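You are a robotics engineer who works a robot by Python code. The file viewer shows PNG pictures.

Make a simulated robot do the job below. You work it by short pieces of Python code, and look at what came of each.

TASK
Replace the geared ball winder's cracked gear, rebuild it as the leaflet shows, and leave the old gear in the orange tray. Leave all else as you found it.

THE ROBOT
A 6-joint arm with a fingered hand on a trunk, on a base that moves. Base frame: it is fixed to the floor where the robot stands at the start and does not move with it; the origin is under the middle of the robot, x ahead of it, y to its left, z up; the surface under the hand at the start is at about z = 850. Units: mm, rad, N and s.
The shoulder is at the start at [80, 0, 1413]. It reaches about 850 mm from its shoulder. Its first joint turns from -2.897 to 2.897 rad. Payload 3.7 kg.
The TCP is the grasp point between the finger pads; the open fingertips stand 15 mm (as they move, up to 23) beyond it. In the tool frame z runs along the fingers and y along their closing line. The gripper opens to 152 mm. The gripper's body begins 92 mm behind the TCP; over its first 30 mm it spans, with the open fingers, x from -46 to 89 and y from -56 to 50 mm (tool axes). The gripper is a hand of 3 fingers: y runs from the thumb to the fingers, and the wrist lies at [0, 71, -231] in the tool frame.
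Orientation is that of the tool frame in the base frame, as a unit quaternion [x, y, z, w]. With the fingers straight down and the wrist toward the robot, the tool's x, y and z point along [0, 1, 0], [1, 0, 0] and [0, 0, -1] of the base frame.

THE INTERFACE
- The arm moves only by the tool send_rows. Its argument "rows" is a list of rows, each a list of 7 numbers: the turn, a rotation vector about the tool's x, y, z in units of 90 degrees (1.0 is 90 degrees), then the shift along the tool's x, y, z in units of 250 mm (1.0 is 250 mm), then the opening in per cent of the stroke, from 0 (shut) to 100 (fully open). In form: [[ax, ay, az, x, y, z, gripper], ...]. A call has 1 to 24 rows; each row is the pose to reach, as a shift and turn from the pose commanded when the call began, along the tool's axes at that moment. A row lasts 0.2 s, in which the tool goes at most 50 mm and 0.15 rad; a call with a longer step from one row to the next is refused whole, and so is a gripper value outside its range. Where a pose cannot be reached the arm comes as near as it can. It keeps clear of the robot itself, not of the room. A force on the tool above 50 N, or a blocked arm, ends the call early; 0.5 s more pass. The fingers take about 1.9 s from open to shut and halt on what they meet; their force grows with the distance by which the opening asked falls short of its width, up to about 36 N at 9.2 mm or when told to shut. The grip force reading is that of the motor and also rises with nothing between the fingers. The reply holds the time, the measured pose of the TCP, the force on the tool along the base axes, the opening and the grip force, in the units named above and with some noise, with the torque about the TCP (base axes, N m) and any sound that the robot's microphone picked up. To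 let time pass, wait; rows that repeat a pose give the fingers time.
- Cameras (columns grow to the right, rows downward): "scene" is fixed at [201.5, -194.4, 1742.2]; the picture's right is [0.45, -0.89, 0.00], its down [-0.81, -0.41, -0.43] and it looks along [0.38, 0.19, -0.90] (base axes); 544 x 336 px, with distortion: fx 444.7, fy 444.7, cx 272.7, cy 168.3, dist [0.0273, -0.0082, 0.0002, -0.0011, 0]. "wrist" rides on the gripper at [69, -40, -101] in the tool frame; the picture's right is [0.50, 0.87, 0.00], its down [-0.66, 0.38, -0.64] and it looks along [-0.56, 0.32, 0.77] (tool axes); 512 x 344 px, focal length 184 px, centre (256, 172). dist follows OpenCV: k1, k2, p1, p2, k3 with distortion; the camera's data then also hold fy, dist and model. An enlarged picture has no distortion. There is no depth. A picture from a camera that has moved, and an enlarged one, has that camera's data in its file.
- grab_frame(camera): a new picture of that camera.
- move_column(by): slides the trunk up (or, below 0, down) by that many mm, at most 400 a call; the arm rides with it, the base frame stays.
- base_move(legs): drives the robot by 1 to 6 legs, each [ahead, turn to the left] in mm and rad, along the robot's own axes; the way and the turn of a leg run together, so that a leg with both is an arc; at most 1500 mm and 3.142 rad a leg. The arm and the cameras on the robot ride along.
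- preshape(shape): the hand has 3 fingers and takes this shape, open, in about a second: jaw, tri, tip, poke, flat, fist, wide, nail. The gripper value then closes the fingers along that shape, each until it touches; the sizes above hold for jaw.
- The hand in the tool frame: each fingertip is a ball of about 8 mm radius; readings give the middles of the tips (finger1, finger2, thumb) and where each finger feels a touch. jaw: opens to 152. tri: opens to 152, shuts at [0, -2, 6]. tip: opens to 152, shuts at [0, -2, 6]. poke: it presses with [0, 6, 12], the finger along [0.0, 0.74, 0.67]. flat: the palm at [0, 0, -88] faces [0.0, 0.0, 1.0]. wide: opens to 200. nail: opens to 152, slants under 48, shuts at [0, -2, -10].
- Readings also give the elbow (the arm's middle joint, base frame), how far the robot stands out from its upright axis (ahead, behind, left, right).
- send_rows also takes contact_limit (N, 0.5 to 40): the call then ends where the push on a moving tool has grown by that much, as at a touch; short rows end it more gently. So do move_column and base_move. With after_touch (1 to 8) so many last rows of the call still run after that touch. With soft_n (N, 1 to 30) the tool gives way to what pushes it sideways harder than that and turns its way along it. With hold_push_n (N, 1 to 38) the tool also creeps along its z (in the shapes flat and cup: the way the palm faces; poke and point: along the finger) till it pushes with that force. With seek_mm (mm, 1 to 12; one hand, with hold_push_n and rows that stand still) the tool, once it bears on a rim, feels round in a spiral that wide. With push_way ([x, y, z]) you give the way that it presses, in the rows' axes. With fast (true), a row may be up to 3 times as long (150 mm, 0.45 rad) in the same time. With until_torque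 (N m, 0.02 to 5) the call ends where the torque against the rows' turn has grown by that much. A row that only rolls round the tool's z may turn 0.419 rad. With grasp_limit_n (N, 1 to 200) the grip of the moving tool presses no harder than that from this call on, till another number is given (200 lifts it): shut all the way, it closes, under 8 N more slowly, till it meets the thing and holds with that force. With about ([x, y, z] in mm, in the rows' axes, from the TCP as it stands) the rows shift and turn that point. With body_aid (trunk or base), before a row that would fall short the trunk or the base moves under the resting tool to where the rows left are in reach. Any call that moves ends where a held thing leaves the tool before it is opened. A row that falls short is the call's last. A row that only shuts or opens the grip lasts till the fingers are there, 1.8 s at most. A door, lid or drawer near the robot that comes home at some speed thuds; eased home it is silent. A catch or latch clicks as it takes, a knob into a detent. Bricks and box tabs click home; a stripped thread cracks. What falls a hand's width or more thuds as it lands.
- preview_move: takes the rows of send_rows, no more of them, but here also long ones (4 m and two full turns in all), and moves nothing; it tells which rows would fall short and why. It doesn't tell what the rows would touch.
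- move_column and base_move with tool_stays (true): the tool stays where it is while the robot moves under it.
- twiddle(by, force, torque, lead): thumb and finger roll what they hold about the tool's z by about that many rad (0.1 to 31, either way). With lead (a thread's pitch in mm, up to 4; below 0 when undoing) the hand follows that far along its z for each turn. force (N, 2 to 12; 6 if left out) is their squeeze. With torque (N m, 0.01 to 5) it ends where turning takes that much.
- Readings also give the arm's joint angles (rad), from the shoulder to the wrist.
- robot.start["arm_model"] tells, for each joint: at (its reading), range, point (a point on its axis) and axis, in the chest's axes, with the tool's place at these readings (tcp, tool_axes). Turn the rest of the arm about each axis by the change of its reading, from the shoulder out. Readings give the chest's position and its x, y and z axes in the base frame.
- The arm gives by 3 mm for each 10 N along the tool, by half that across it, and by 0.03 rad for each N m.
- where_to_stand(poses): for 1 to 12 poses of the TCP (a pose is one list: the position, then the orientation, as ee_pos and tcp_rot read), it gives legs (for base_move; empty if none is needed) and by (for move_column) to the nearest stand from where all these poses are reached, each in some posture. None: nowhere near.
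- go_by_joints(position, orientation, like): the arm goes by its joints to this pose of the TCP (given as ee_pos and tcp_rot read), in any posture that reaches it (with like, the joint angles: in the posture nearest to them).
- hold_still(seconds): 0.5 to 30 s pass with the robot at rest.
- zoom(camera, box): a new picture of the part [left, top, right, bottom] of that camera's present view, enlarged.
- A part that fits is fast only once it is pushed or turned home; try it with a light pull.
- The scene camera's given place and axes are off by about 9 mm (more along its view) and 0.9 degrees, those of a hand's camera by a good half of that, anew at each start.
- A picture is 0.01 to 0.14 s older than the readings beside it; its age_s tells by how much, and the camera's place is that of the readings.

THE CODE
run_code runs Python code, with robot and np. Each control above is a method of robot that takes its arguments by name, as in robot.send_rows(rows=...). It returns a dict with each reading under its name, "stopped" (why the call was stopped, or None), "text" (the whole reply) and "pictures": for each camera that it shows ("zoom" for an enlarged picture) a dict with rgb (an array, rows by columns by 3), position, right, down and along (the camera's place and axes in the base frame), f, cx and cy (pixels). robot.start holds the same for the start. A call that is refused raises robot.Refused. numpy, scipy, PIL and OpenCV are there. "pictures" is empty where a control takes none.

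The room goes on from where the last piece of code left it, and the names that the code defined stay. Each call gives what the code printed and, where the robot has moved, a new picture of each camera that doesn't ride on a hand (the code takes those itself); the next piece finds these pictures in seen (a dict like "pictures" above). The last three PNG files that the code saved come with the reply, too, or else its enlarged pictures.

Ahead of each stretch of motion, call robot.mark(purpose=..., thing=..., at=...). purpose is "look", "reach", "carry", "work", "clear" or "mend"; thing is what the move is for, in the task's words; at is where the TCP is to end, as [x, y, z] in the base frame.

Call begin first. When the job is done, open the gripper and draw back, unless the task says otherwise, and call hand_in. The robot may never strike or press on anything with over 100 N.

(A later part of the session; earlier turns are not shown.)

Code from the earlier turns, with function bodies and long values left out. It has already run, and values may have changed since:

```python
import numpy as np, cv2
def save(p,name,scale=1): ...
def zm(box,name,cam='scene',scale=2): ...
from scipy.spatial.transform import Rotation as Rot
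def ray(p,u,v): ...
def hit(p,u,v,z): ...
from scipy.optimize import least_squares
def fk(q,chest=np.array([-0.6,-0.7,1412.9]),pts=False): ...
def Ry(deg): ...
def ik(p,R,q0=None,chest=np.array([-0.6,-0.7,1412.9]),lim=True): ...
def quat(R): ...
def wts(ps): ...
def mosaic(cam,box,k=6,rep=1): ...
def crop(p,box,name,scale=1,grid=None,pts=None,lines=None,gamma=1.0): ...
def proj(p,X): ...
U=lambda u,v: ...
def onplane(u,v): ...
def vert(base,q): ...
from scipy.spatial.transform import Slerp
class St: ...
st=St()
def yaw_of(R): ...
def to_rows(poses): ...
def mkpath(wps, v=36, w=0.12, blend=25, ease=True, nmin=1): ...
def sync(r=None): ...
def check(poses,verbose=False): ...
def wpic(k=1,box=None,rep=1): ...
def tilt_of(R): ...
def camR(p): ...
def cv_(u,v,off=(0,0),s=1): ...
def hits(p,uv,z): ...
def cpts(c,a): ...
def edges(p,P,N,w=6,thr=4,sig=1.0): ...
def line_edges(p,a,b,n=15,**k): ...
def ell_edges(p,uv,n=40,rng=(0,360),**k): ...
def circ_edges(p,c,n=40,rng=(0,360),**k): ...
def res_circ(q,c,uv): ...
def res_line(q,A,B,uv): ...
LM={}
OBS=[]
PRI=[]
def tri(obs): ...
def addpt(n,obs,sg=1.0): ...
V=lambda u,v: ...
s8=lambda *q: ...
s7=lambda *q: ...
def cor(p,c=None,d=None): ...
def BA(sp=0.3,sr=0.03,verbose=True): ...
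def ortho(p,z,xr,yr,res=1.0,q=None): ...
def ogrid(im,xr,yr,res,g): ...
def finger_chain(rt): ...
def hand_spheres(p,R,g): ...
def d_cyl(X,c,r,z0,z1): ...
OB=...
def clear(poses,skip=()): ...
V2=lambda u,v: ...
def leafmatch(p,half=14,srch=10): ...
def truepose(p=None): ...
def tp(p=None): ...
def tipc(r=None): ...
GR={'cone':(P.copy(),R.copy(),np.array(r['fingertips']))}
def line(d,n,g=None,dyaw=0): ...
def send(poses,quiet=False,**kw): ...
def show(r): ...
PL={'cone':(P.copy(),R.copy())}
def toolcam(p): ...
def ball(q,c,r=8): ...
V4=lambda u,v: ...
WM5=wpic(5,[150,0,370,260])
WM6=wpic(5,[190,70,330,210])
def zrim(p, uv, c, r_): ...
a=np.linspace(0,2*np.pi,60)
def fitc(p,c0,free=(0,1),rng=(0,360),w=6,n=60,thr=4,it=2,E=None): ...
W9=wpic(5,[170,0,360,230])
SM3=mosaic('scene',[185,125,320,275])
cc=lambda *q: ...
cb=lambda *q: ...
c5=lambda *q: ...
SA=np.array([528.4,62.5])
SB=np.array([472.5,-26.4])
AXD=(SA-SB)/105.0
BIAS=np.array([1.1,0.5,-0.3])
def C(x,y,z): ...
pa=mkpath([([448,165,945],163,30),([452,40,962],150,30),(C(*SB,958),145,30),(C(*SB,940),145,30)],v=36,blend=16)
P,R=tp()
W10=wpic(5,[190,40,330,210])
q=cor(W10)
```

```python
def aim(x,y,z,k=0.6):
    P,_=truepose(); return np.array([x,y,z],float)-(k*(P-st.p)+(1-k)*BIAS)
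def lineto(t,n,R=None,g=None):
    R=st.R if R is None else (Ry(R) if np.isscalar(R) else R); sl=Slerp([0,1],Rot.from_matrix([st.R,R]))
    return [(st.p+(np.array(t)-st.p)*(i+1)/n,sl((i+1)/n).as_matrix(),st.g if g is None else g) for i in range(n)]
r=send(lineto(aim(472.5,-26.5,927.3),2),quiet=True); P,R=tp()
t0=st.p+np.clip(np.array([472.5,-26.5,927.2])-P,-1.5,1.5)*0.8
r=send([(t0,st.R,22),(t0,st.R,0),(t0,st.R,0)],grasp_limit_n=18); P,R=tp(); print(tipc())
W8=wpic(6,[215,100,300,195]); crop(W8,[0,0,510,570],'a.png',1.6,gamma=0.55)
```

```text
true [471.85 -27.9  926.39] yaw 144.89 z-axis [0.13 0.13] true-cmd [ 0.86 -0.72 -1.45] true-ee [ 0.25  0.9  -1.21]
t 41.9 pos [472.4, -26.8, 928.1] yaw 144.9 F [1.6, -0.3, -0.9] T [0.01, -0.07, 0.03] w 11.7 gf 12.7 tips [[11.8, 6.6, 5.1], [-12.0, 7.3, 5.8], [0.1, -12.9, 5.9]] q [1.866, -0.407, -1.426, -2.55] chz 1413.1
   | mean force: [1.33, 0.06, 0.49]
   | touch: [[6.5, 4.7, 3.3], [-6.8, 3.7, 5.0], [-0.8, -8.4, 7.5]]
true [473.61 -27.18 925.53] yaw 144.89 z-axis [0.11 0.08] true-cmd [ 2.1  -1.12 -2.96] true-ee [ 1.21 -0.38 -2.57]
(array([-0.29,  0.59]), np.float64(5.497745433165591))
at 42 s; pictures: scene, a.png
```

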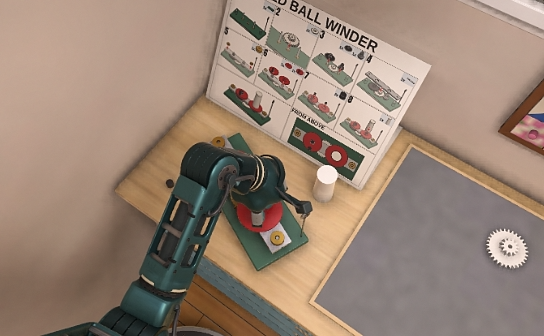

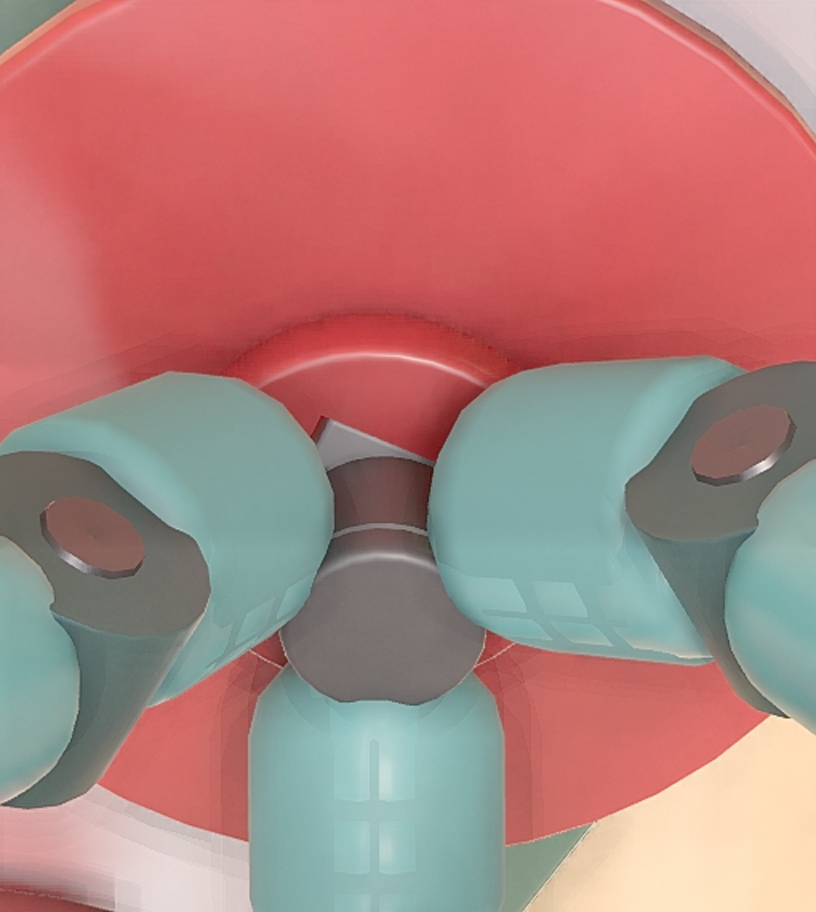

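```python
GR['capB']=(P.copy(),R.copy(),np.array(r['fingertips']))
robot.mark(purpose='work',thing='pull the black cap off the spool shaft',at=[472.5,-26.5,943])
r=send([(st.p+[0,0,z],st.R,0) for z in (0.5,3,6,10,14,17)],contact_limit=16); P,R=tp()
W8=wpic(6,[215,100,300,195]); crop(W8,[0,0,510,570],'a.png',1.6,gamma=0.55)
```

```text
t 43.6 pos [472.1, -26.7, 945.0] yaw 144.9 F [-0.1, -0.6, 0.3] T [0.01, -0.01, 0.0] w 11.6 gf 14.7 tips [[11.8, 6.6, 5.1], [-11.1, 5.8, 5.4], [-0.7, -12.0, 5.6]] q [1.915, -0.403, -1.487, -2.574] chz 1413.4
   | touch: [[7.0, 5.0, 4.2], [-6.6, 3.8, 3.6], [-0.4, -7.1, 6.2]]
   | heard: pop
true [471.6  -25.68 943.88] yaw 144.87 z-axis [ 0.14 -0.03] true-cmd [ 0.09  0.38 -1.61] true-ee [-0.5   1.02 -1.12]
at 44 s; pictures: scene, a.png
```

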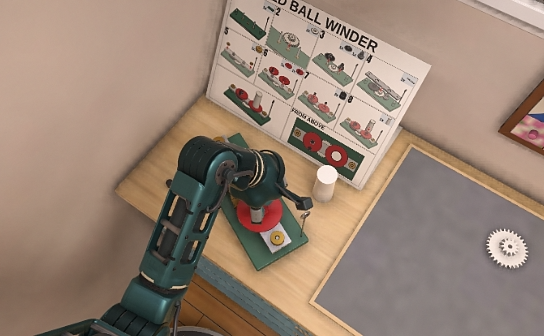

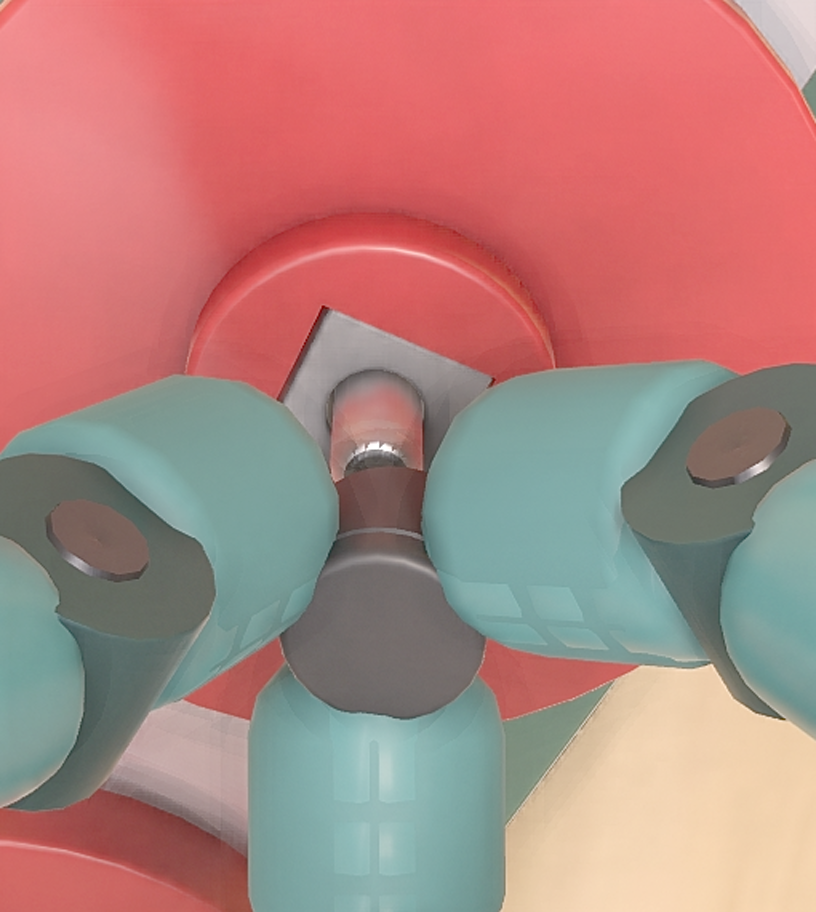

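```python
robot.mark(purpose='carry',thing='the black cap of the spool, to a free spot on the table',at=[402,170,864])
pa=mkpath([([462,-10,957],147,None),([415,120,945],163,None),(C(402,170,910),168,None),(C(402,170,871),168,None)],v=36,blend=16)
check(pa); clear([(p,R_,14) for p,R_,g in pa])
r=send(pa,quiet=True)
r=send(line([0,0,-12],5),contact_limit=2.0); P,R=tp(); PL['capB']=(P.copy(),R.copy())
W8=wpic(6,[215,100,300,195]); crop(W8,[0,0,510,570],'a.png',1.4,gamma=0.7)
```

```text
rows 9 ik err 0.0 q5min -1.56 q6min -2.58 q3min 1.77
every row is in reach
fingertips at the last pose, as now bent (base frame): [[392.0, 159.0, 865.0], [398.0, 181.0, 865.0], [413.0, 167.0, 864.0]]
clear {'wall': 40, 'guide': 48, 'handle': 38}
t 47.0 pos [401.4, 171.4, 864.4] yaw 168.2 F [-0.9, -0.4, -0.1] T [0.0, 0.01, -0.01] w 12.1 gf 12.9 tips [[11.7, 7.9, 4.5], [-11.7, 6.8, 4.3], [-0.7, -12.0, 5.6]] q [1.745, -0.518, -1.318, -2.292] chz 1413.4
   | touch: [[7.1, 4.6, 4.1], [-6.9, 3.9, 3.3], [0.3, -7.1, 5.2]]
   | stopped in row 3: the force on the tool changed by as much as was asked; the commanded pose now lies on the row's line, as far along as the tool got
true [401.93 172.52 864.56] yaw 168.01 z-axis [-0.08  0.02] true-cmd [1.03 3.02 0.1 ] true-ee [0.53 1.12 0.16]
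at 47 s; pictures: scene, a.png
```

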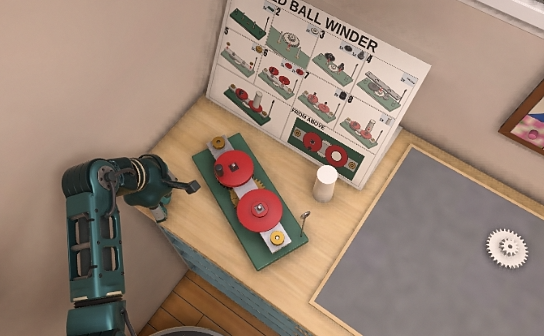

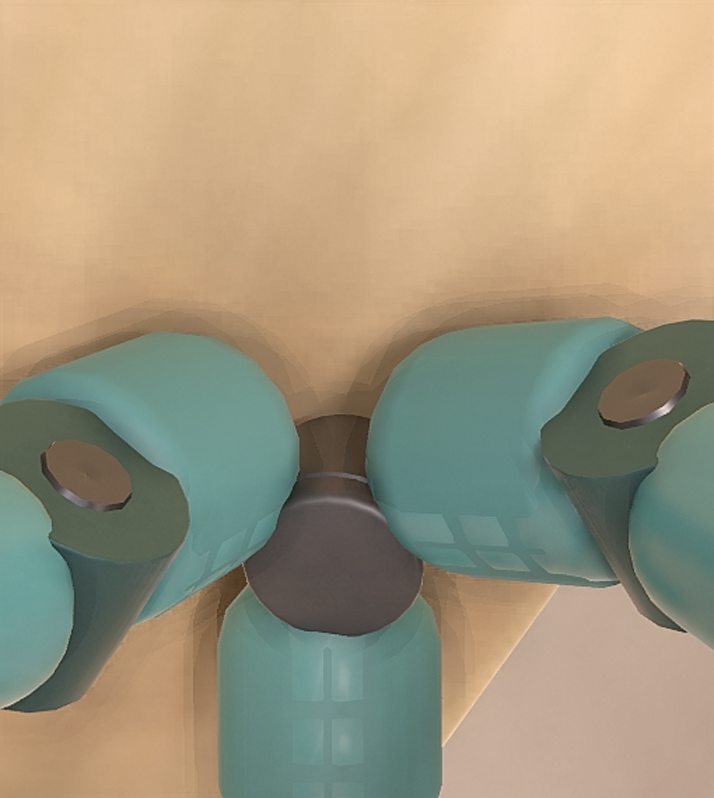

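```python
print('crank rim',[zrim(WM6,cv_(408,v,s=1.3),SA,40) for v in ()], [zrim(WM5,(528,v),SA,40) for v in (441,464)])
print('spool rim',[zrim(W10,cv_(392,v,s=1.2),SB,45) for v in (278,291)],'boss',[zrim(W10,cv_(392,v,s=1.2),SB,16.8) for v in (511,531)])
print('nut side',[zrim(WM5,(400,v),LM['nutA'][:2],13.2) for v in (872,901)])
o,d=ray(cor(WM5),702,868); hb=hit(cor(SM3),*cv_(166,330,(100,50),1.6),939); print('handle',hb,np.degrees(np.arctan2(*(hb[:2]-SA)[::-1])),np.linalg.norm(hb[:2]-SA))
robot.mark(purpose='clear',thing='the black cap of the spool',at=[402,172,890])
r=send([(st.p+[0,0,0.8],st.R,28),(st.p+[0,0,1],st.R,28),(st.p+[0,0,14],st.R,28)],quiet=True)
robot.mark(purpose='reach',thing='the crank disc',at=[528.4,62.5,915])
pa=mkpath([([415,160,950],165,50),([505,82,968],151,92),(C(*SA,960),148,96),(C(*SA,935),148,96)],v=34,blend=14)
check(pa); clear(pa)
r=send(pa); P,R=tp()
W11=wpic(4,[130,0,390,250]); q=cor(W11)
print(fitc(W11,[*SA,911.9,40],free=(0,1),w=5))
crop(W11,[0,0,1040,1000],'a.png',1,lines=[proj(q,cpts([*SA,911.9,40],a))])
```

```text
crank rim [] [np.float64(900.7748987322591), np.float64(912.4364676806604)]
spool rim [np.float64(901.4346056123637), np.float64(906.7199763453452)] boss [np.float64(906.3027356025159), np.float64(912.0976220343408)]
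nut side [np.float64(904.5314274164268), np.float64(913.6923746811624)]
handle [503.29  79.29 939.  ] 146.22151348827842 30.20719724426675
rows 9 ik err 0.0 q5min -1.59 q6min -2.46 q3min 1.62
every row is in reach
fingertips at the last pose, as now bent (base frame): [[508.0, 51.0, 932.0], [528.0, 84.0, 932.0], [546.0, 50.0, 932.0]]
clear {'wall': 40, 'handle': 9}
t 51.1 pos [527.9, 62.9, 936.7] yaw 148.1 F [0.4, 0.3, -0.6] T [-0.03, -0.03, 0.0] w 96.1 gf 0.1 tips [[47.8, 27.6, 7.2], [-49.2, 27.7, 6.4], [0.2, -56.7, 7.2]] q [1.623, -0.485, -1.449, -2.402] chz 1413.4
true [528.95  63.32 936.19] yaw 148.00 z-axis [-0.14  0.21] true-cmd [1.65 1.32 0.89] true-ee [ 1.05  0.42 -0.51]
(array([528.25,  62.12, 911.9 ,  40.  ]), 27, 0.7534739932897282)
at 51 s; pictures: scene, a.png
```

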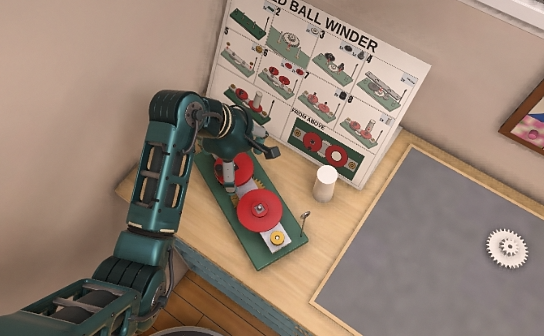

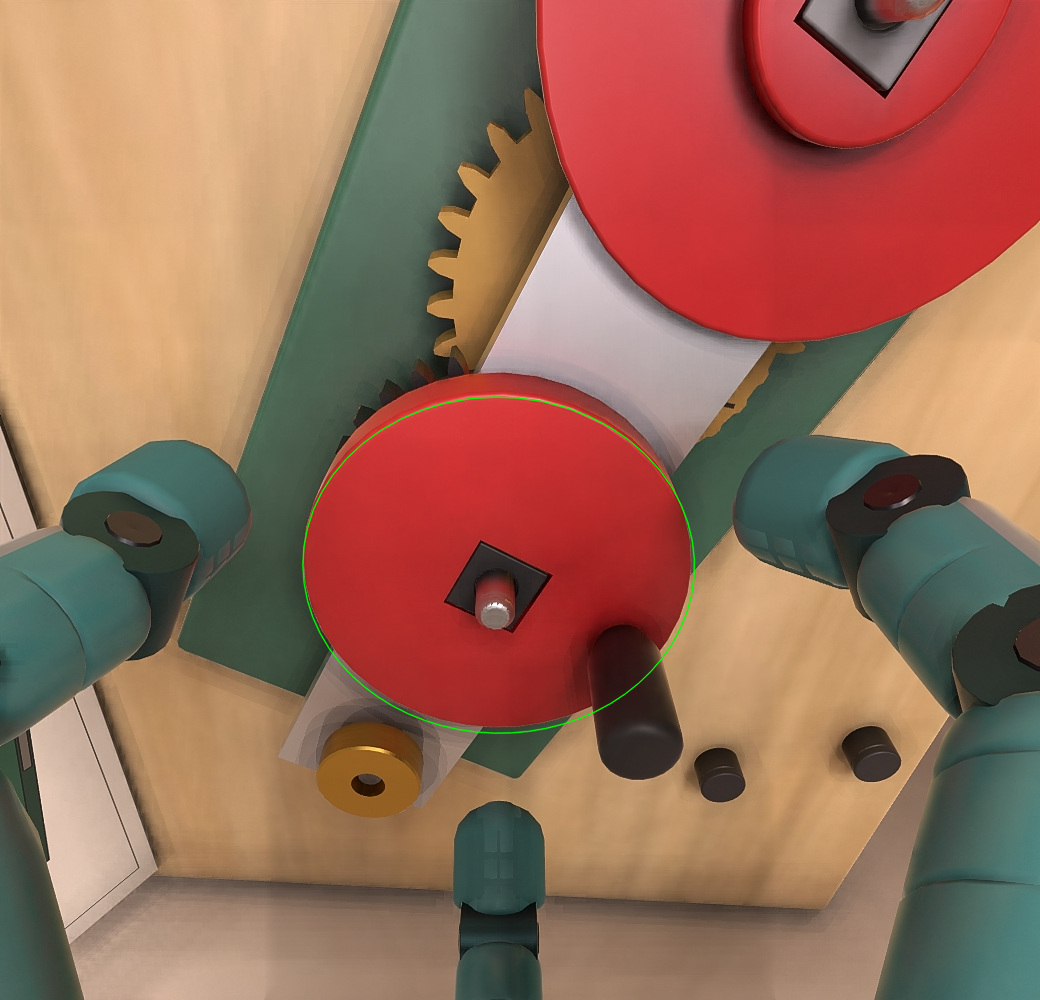

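```python
r=send(lineto(aim(528.4,62.4,915.0),3),quiet=True); P,R=tp()
t0=st.p+np.clip(np.array([528.4,62.4,914.8])-P,-1.5,1.5)*0.7
r=send([(t0,st.R,88),(t0,st.R,0),(t0,st.R,0)],grasp_limit_n=12); P,R=tp(); print(tipc())
W12=wpic(4,[160,60,360,230]); crop(W12,[0,0,800,680],'a.png',1.4,gamma=0.8)
```

```text
true [527.71  63.37 916.95] yaw 147.99 z-axis [-0.11  0.18] true-cmd [0.74 1.96 2.36] true-ee [ 0.21  1.87 -0.55]
t 53.6 pos [528.0, 61.2, 915.4] yaw 148.1 F [-0.2, 0.6, 0.9] T [-0.02, -0.01, 0.05] w 74.8 gf 11.6 tips [[38.2, 23.3, 6.6], [-39.9, 23.1, 6.2], [0.0, -46.2, 6.0]] q [1.566, -0.489, -1.382, -2.368] chz 1413.4
   | mean force: [0.09, 0.14, 0.1]
   | touch: [[35.1, 19.6, 5.5], [-35.4, 20.5, 6.4], [-0.9, -40.2, 6.1]]
true [528.51  61.59 914.88] yaw 148.09 z-axis [-0.09  0.13] true-cmd [1.06 0.85 1.34] true-ee [ 0.51  0.39 -0.52]
(array([-0.79, -0.52]), np.float64(37.68875753800374))
at 54 s; pictures: scene, a.png
```

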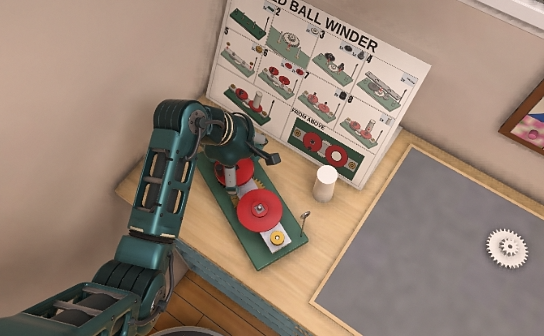

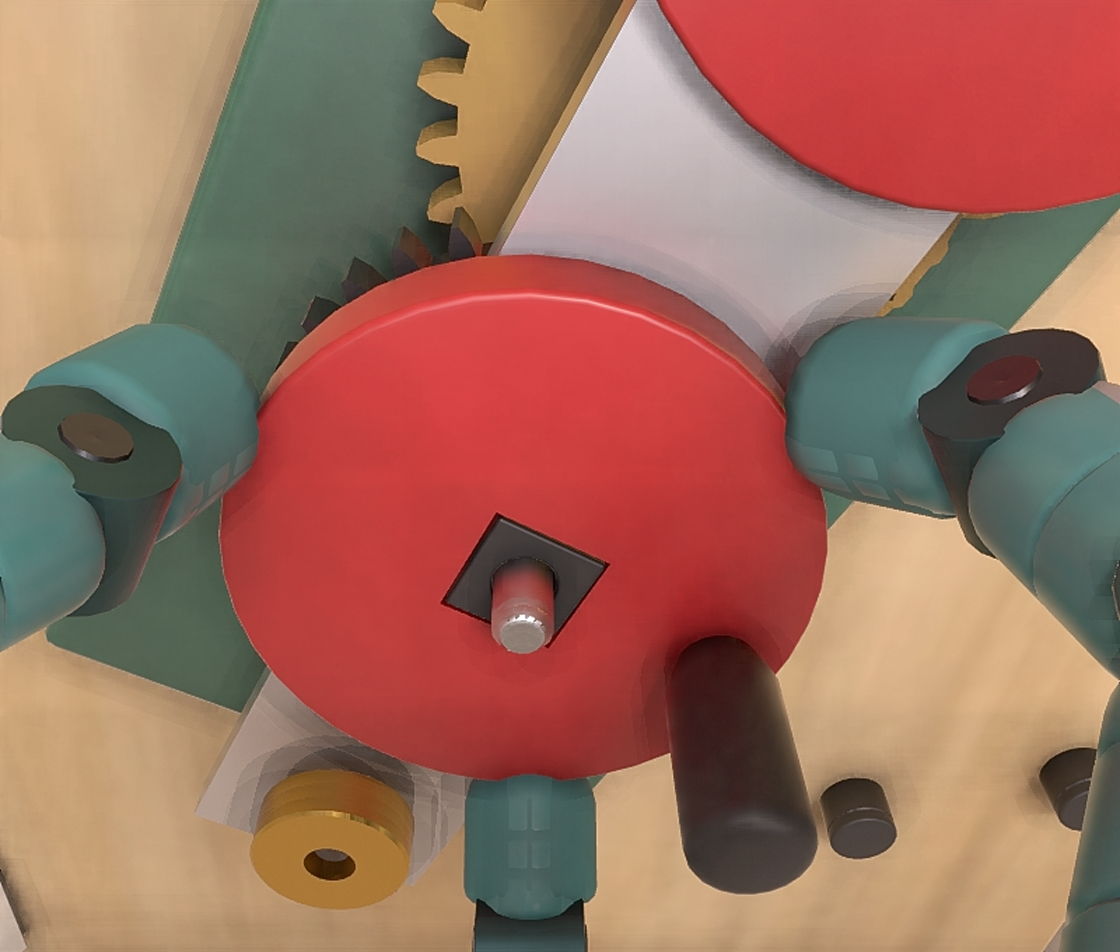

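```python
GR['crank']=(P.copy(),R.copy(),np.array(r['fingertips']))
robot.mark(purpose='work',thing='lift the crank disc off its square',at=[528.4,62,942])
r=send([(st.p+[0,0,z],st.R,0) for z in (3,7,12,17,22,27)],contact_limit=10); P,R=tp()
W13=wpic(4,[160,40,360,230]); crop(W13,[0,0,800,760],'a.png',1.3,gamma=0.8)
```

```text
t 55.1 pos [528.1, 61.5, 942.4] yaw 148.1 F [-0.3, 0.2, -0.8] T [0.01, 0.03, -0.03] w 74.8 gf 12.4 tips [[38.2, 23.3, 6.6], [-39.9, 23.1, 6.2], [0.0, -46.2, 6.0]] q [1.639, -0.483, -1.463, -2.41] chz 1413.4
   | touch: [[35.0, 18.8, 5.0], [-35.1, 20.9, 6.2], [-0.9, -39.8, 5.9]]
true [528.54  62.24 941.51] yaw 148.03 z-axis [-0.06  0.22] true-cmd [1.08 1.51 0.97] true-ee [ 0.44  0.74 -0.89]
at 55 s; pictures: scene, a.png
```

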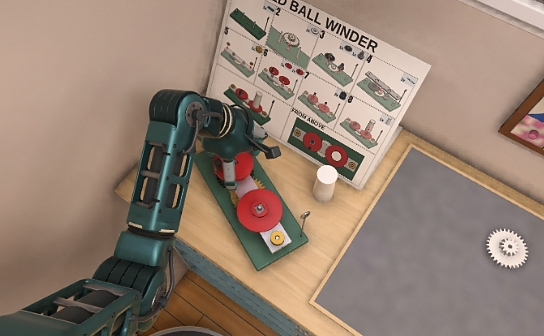

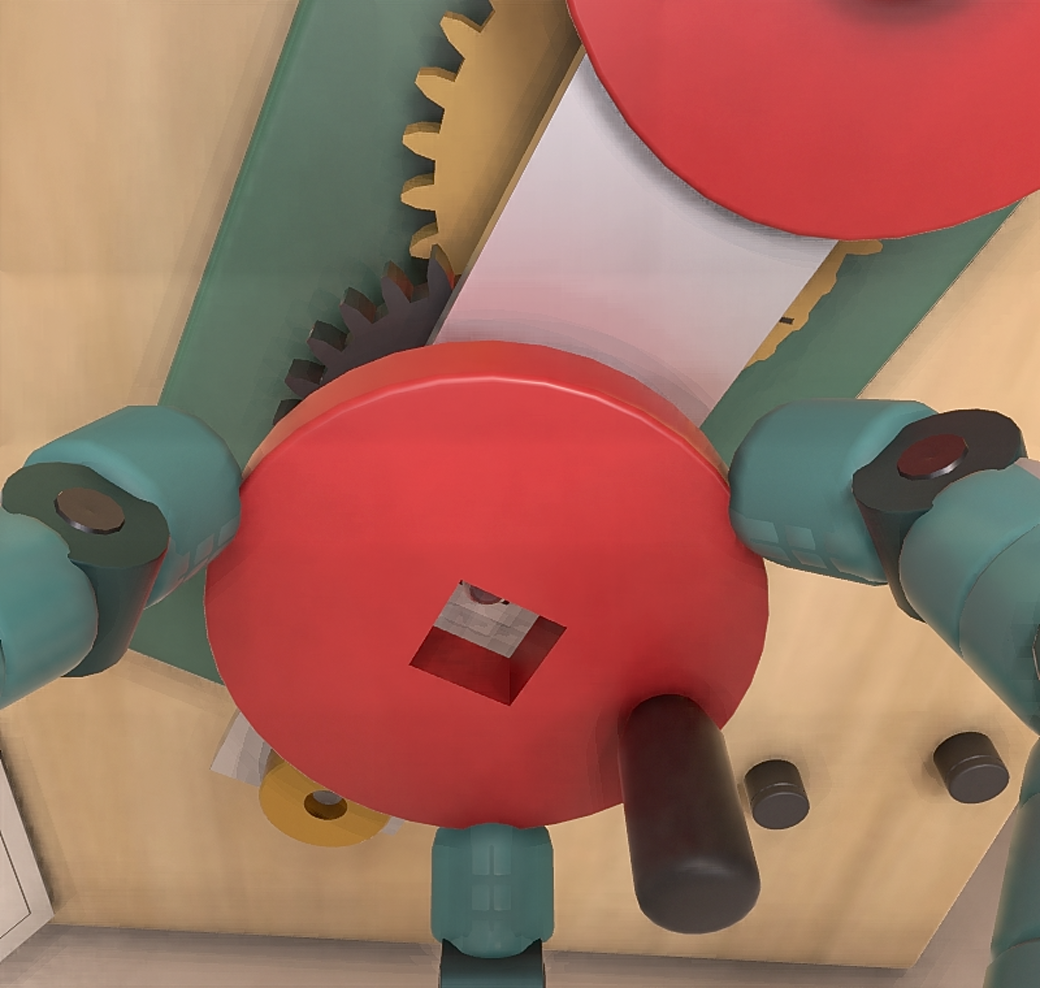

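```python
del OB['handle']
def discpts(r_,z): 
    a=np.linspace(0,2*np.pi,36,endpoint=False); return np.concatenate([np.c_[k*np.cos(a),k*np.sin(a),np.full(36,z)] for k in np.linspace(0,r_,6)])
def clear(poses,g=None,held=None,skip=()):
    out={}; dense=[]; prev=(st.p,st.R,st.g)
    for c in poses:
        sl=Slerp([0,1],Rot.from_matrix([prev[1],c[1]]))
        for t in (.33,.67,1): dense.append((np.array(prev[0])*(1-t)+np.array(c[0])*t+BIAS,sl(t).as_matrix(),g if g is not None else prev[2]*(1-t)+c[2]*t))
        prev=c
    for p,R,gg in dense:
        X,r_=hand_spheres(p,R,gg)
        if held is not None: X=np.r_[X,held@R.T+p]; r_=np.r_[r_,np.zeros(len(held))]
        for n,f in OB.items():
            if n not in skip: out[n]=min(out.get(n,1e9),float((f(X)-r_).min()))
    print('clear',{k:round(v) for k,v in out.items() if v<45}); return min(out.values())
OB['cone']=lambda X:d_cyl(X,(585.5,-116.5),22,840,947)
robot.mark(purpose='carry',thing='the crank disc, to the mat',at=[418,-250,872])
pa=mkpath([([520,40,1000],147,None),([495,-40,1036],142,None),([450,-175,1036],123,None),([422,-245,985],112,None),(C(418,-250,930),110,None),(C(418,-250,881),110,None)],v=40,blend=22)
check(pa); m=clear(pa,g=75,held=discpts(40,14)); assert m>10
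r=send(pa,quiet=True)
r=send(line([0,0,-14],6),contact_limit=2.2); P,R=tp(); PL['crank']=(P.copy(),R.copy())
W14=wpic(3,[130,20,390,250]); crop(W14,[0,0,780,690],'a.png',1.3,gamma=0.8)
```

```text
rows 14 ik err 0.0 q5min -1.78 q6min -2.69 q3min 1.61
every row is in reach
fingertips at the last pose, as now bent (base frame): [[373.0, -242.0, 878.0], [447.0, -215.0, 878.0], [433.0, -294.0, 878.0]]
clear {'guide': 18}
t 60.1 pos [418.1, -251.0, 873.7] yaw 110.0 F [1.0, 0.8, -0.4] T [0.0, 0.03, -0.02] w 74.8 gf 12.4 tips [[38.2, 23.3, 6.6], [-39.9, 23.1, 6.2], [0.8, -45.5, 5.1]] q [1.587, -0.449, -1.236, -2.421] chz 1413.4
   | touch: [[35.7, 19.2, 6.6], [-34.1, 20.0, 5.7], [-1.0, -39.7, 5.9]]
   | stopped in row 6: the force on the tool changed by as much as was asked; the commanded pose now lies on the row's line, as far along as the tool got
true [ 419.04 -250.93  873.82] yaw 109.89 z-axis [ 0.06 -0.12] true-cmd [ 2.14 -0.43  0.11] true-ee [0.94 0.07 0.12]
at 60 s; pictures: scene, a.png
```

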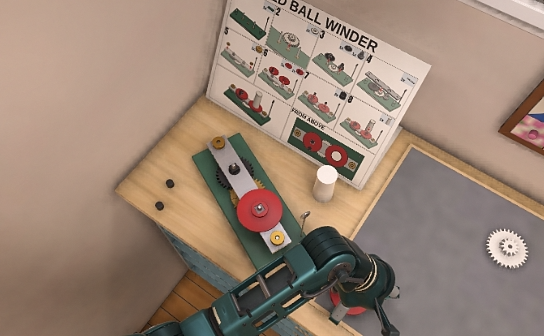

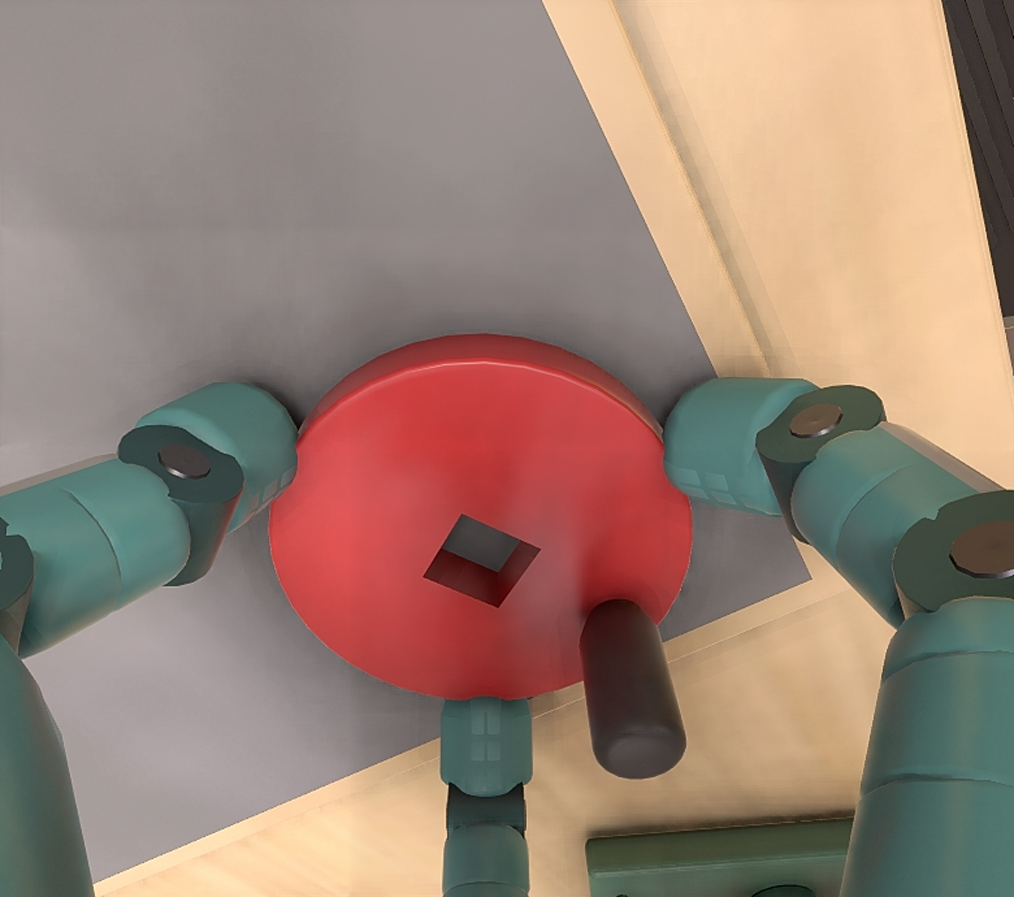

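```python
robot.mark(purpose='clear',thing='the crank disc',at=[418,-250,910])
r=send([(st.p+[0,0,0.3],st.R,94),(st.p+[0,0,0.5],st.R,94),(st.p+[0,0,16],st.R,94)],quiet=True)
robot.mark(purpose='reach',thing='the spool disc',at=[472.5,-26.4,921])
pa=mkpath([([418,-248,950],111,90),([425,-205,1030],120,70),([455,-85,1034],138,52),(C(470,-32,990),144,50),(C(*SB,938),145,48)],v=40,blend=20)
check(pa); m=clear(pa); assert m>8
r=send(pa,quiet=True); P,R=tp()
W15=wpic(4,[160,20,360,210]); q=cor(W15)
print(fitc(W15,[*SB,912,16.8],free=(0,1),w=4,thr=2))
crop(W15,[0,0,800,760],'a.png',1.3,lines=[proj(q,cpts([*SB,912,16.8],a)),proj(q,cpts([*SB,906.4,45],a))])
```

```text
rows 12 ik err 0.0 q5min -1.79 q6min -2.74 q3min 1.69
every row is in reach
fingertips at the last pose, as now bent (base frame): [[422.0, -51.0, 932.0], [476.0, 28.0, 932.0], [517.0, -58.0, 932.0]]
clear {'guide': 15}
true [472.14 -24.24 937.13] yaw 144.85 z-axis [0.04 0.16] true-cmd [ 0.74  2.66 -1.17] true-ee [-0.26  1.56 -1.27]
(array([473.11, -26.63, 912.  ,  16.8 ]), 56, 0.834244634630154)
at 65 s; pictures: scene, a.png
```

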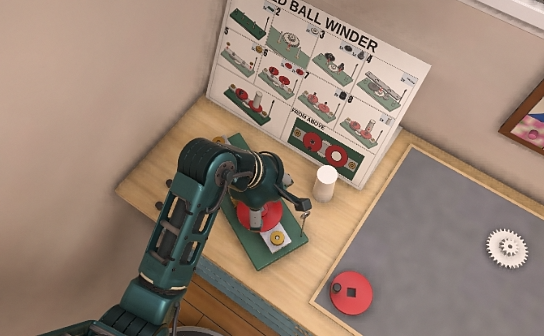

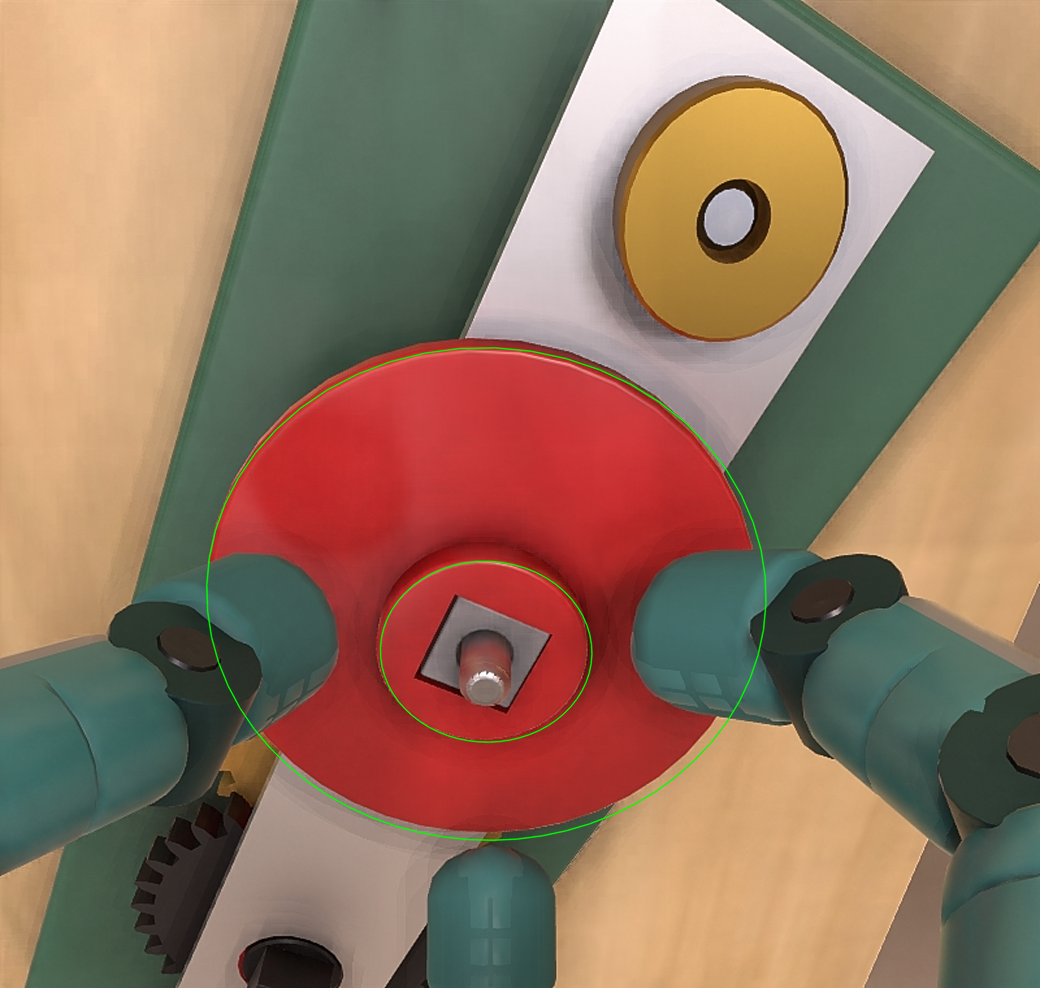

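```python
def fit_tilt(p,c0,rng=(0,360),w=10,thr=4,n=72,free=(0,1,2,4,5)):
    c=np.r_[c0,0,0].astype(float); q=cor(p); free=list(free)
    def pts(c,a): X=cpts(c[:4],a); X[:,2]+=c[3]*(np.cos(a)*np.radians(c[4])+np.sin(a)*np.radians(c[5])); return X
    rs=rng if isinstance(rng,list) else [rng]; a=np.radians(np.concatenate([np.linspace(x,y,int(n*(y-x)/360)) for x,y in rs])); A=np.linspace(0,2*np.pi,1440)
    for k in range(3):
        P_=proj(q,pts(c,a)); T=proj(q,pts(c,a+1e-3))-P_; N=np.c_[T[:,1],-T[:,0]]; uv=edges(p,P_,N/np.linalg.norm(N,axis=1)[:,None],w=w if k==0 else 3,thr=thr)
        def f(x):
            cc=c.copy(); cc[free]=x; Q=proj(q,pts(cc,A)); i=np.linalg.norm(uv[:,None]-Q[None,:-1],axis=2).argmin(1); T=Q[i+1]-Q[i]; T/=np.linalg.norm(T,axis=1)[:,None]
            return (uv-Q[i])[:,0]*T[:,1]-(uv-Q[i])[:,1]*T[:,0]
        s_=least_squares(f,c[free],loss='cauchy',f_scale=0.7); c[free]=s_.x
    return c,len(uv),float(np.median(np.abs(s_.fun)))
print('nutB',fitc(W15,[437.1,-83.8,912.9,13.2],free=(0,1,3),w=5))
print('spool now',fit_tilt(W15,[*SB,906.4,45],w=12,free=(0,1,4,5)))
print('spool before',fit_tilt(W10,[*SB,906.4,45],w=12,free=(0,1,4,5)))
print('crank',fit_tilt(W11,[*SA,911.9,40],w=10,free=(0,1,4,5)),fit_tilt(WM5,[*SA,911.9,40],w=10,free=(0,1,4,5)))
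```

```text
nutB (array([436.89, -83.76, 912.9 ,  12.95]), 58, 0.4024269180685337)
spool now (array([471.77, -27.87, 906.4 ,  45.  ,   0.76,  -0.9 ]), 38, 0.3647132679706462)
spool before (array([472.42, -27.99, 906.4 ,  45.  ,  -0.37,  -0.55]), 36, 0.4341848061438412)
crank (array([528.37,  61.71, 911.9 ,  40.  ,  -1.06,  -1.72]), 53, 0.3636671828926096) (array([528.55,  62.63, 911.9 ,  40.  ,  -0.93,   0.07]), 43, 0.3120463060890784)
at 65 s; pictures: none, as the robot has not moved
```

```python
r=send(lineto(aim(472.6,-26.5,921.3,k=0.4),3),contact_limit=4,quiet=True); P,R=tp()
t0=st.p+np.clip(np.array([472.6,-26.5,921.0])-P,-1.5,1.5)*0.7
r=send([(t0,st.R,40),(t0,st.R,0),(t0,st.R,0)],grasp_limit_n=10); P,R=tp(); print(tipc())
W16=wpic(4,[160,60,360,230]); crop(W16,[0,0,800,680],'a.png',1.4,gamma=0.8)
```

```text
true [473.57 -25.88 920.5 ] yaw 144.61 z-axis [ 0.2  -0.02] true-cmd [ 1.92  1.98 -1.44] true-ee [ 0.37  0.92 -1.1 ]
t 67.8 pos [471.5, -25.8, 922.9] yaw 144.9 F [-0.1, 0.1, 3.8] T [0.04, 0.02, 0.0] w 28.2 gf 6.6 tips [[15.6, 8.7, 3.6], [-16.3, 9.0, 3.8], [-0.4, -17.9, 3.9]] q [1.855, -0.408, -1.412, -2.541] chz 1413.6
   | mean force: [-0.08, 0.15, 2.2]
   | touch: [[14.5, 6.9, 12.1], [-14.1, 7.7, 13.4], [-0.3, -18.5, 11.8]]
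true [472.22 -25.9  923.11] yaw 144.80 z-axis [0.21 0.13] true-cmd [1.26 2.39 0.81] true-ee [ 0.72 -0.1   0.21]
(array([-0.43,  0.23]), np.float64(10.130738863234704))
at 68 s; pictures: scene, a.png
```

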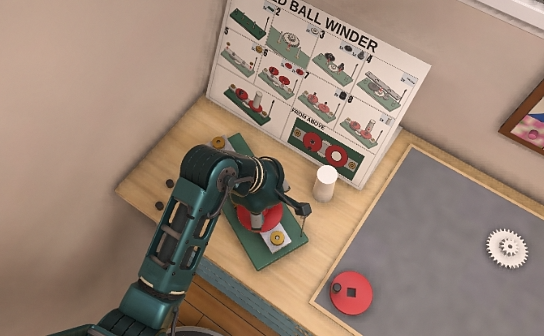

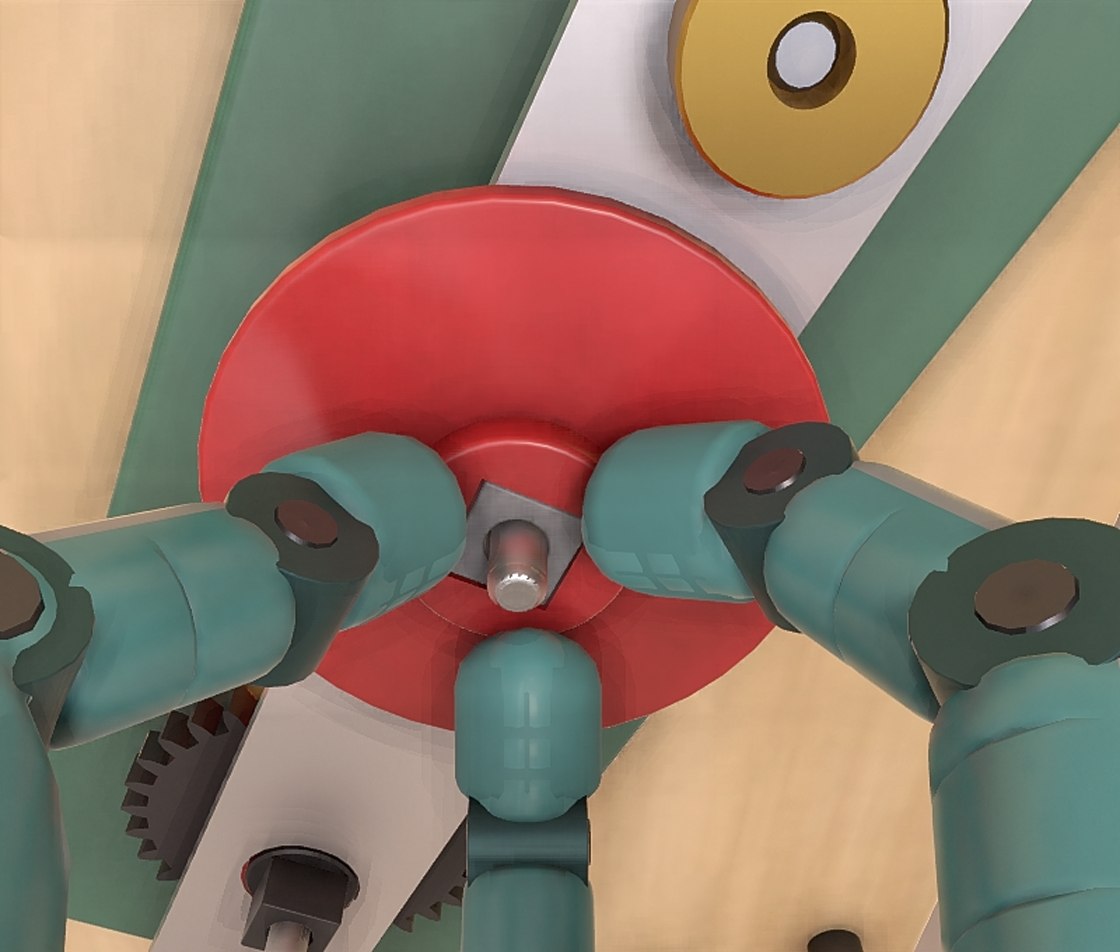

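```python
robot.mark(purpose='mend',thing='the spool disc: fingertips rode up on its low boss, grip it with the nails',at=[472.5,-26.4,921])
r=send([(st.p+[0,0,4],st.R,46)],quiet=True)
r=robot.preshape(shape='nail'); st.r=r; st.g=152; show(r)
r=send([(st.p,st.R,44)]); P,R=tp()
W17=wpic(4,[160,60,360,230]); crop(W17,[0,0,800,680],'a.png',1.4,gamma=0.8)
```

```text
t 69.4 pos [472.3, -28.5, 925.7] yaw 144.9 F [0.2, 0.3, -0.3] T [0.02, -0.01, 0.01] w 144.5 gf 0.1 tips [[72.3, 42.0, 6.5], [-71.7, 41.8, 6.5], [-0.6, -84.0, 7.1]] q [1.862, -0.407, -1.421, -2.548] chz 1413.5
t 72.1 pos [472.3, -28.5, 925.6] yaw 144.9 F [0.3, 1.0, 0.1] T [0.0, 0.0, 0.04] w 41.4 gf 0.0 tips [[24.0, 13.6, -10.2], [-23.9, 14.1, -10.6], [-0.2, -31.5, -9.2]] q [1.862, -0.407, -1.421, -2.548] chz 1413.5
   | mean force: [-0.01, -0.1, 0.08]
true [471.48 -27.35 923.6 ] yaw 144.81 z-axis [ 0.08 -0.01] true-cmd [ 0.52  0.95 -2.7 ] true-ee [-0.82  1.15 -2.  ]
at 72 s; pictures: scene, a.png
```

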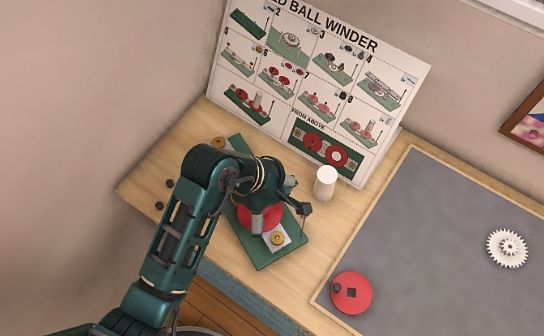

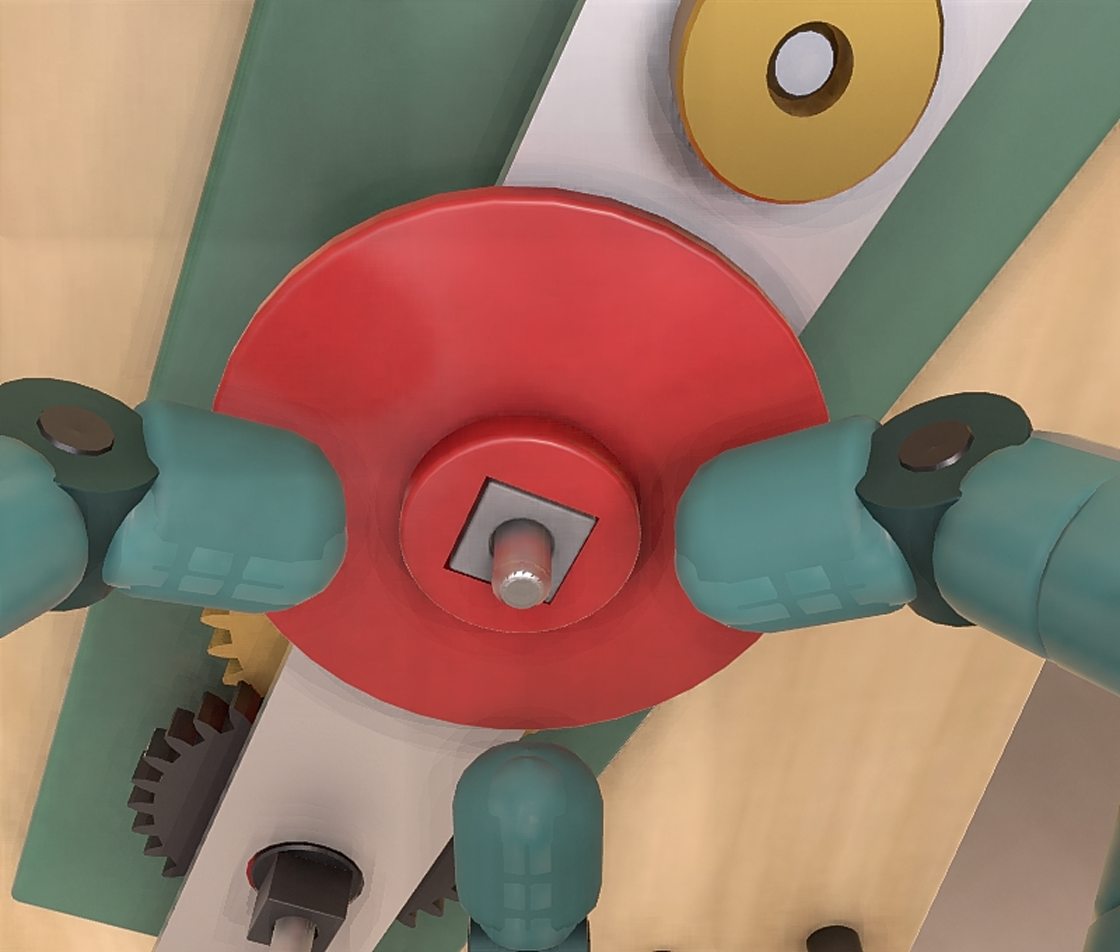

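```python
t0=st.p+[0.8,0.7,0]
r=send([(t0+[0,0,-z],st.R,44) for z in (4,8,11,13.5,16,18.5,21)],contact_limit=2.5); P,R=tp()
W17=wpic(4,[160,60,360,230]); crop(W17,[0,0,800,680],'a.png',1.2,gamma=0.8)
```

```text
t 74.0 pos [471.9, -27.8, 905.2] yaw 144.9 F [0.0, 0.6, 0.5] T [-0.02, 0.02, 0.03] w 43.3 gf 0.1 tips [[26.7, 14.8, -10.0], [-26.1, 15.3, -10.3], [0.3, -29.6, -10.1]] q [1.801, -0.414, -1.353, -2.515] chz 1413.5
true [472.97 -27.04 905.21] yaw 144.69 z-axis [0.04 0.  ] true-cmd [ 1.2   0.55 -0.09] true-ee [1.07 0.76 0.01]
at 74 s; pictures: scene, a.png
```

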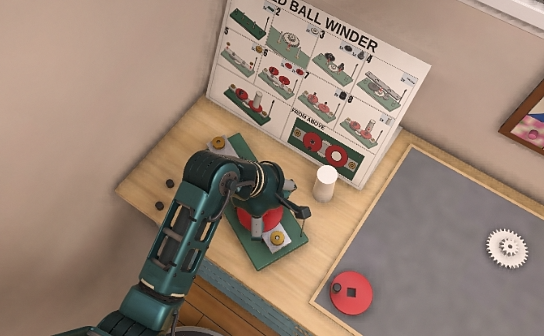

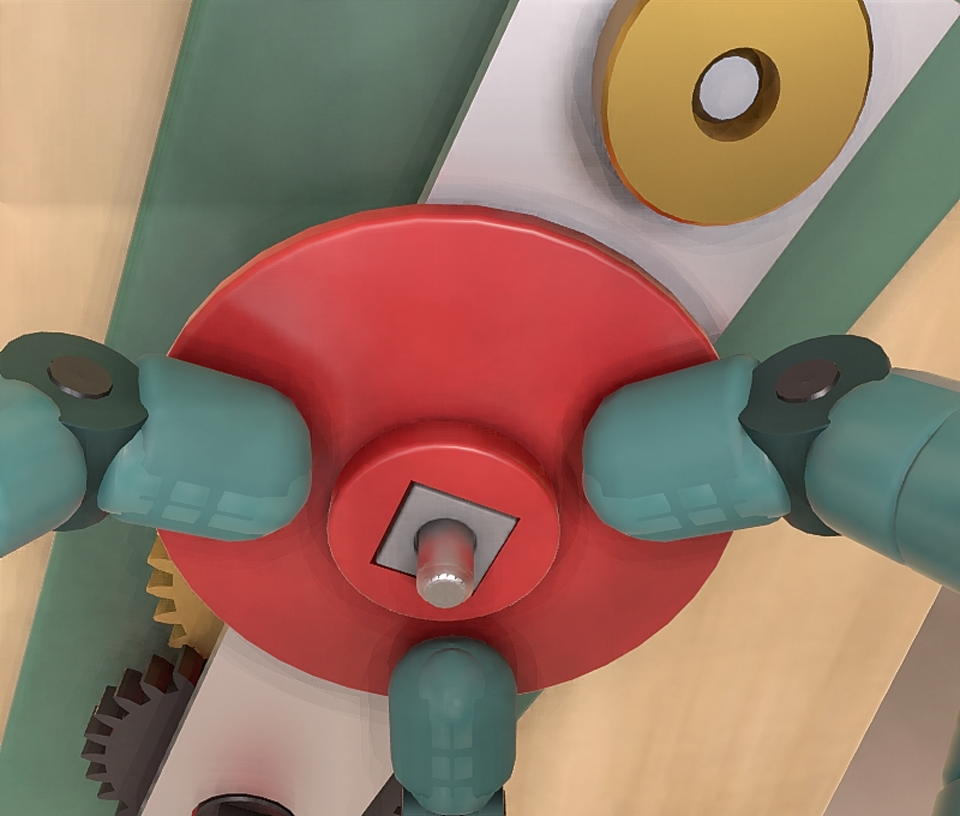

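```python
p_=st.p.copy()
r=send([(p_,st.R,44)]*3+[(p_,st.R,0)]*4,hold_push_n=3,grasp_limit_n=5); P,R=tp(); print(tipc())
W17=wpic(4,[160,60,360,230]); crop(W17,[0,0,800,680],'a.png',1.2,gamma=0.8)
```

```text
t 75.7 pos [472.2, -28.2, 902.6] yaw 144.9 F [-0.5, 0.5, 2.1] T [0.01, 0.03, 0.03] w 31.9 gf 5.1 tips [[19.7, 11.9, -10.7], [-20.0, 11.4, -11.2], [-0.1, -23.0, -10.8]] q [1.791, -0.414, -1.342, -2.512] chz 1413.5
   | mean force: [-0.22, 0.05, 2.13]
   | touch: [[15.0, 7.5, -8.5], [-14.4, 9.6, -7.4], [0.2, -18.5, -8.7]]
true [472.14 -27.31 901.  ] yaw 144.77 z-axis [0.14 0.13] true-cmd [-0.06  0.89 -1.6 ] true-ee [-0.06  0.89 -1.6 ]
(array([-0.  ,  0.01]), np.float64(15.012030327795255))
at 76 s; pictures: scene, a.png
```

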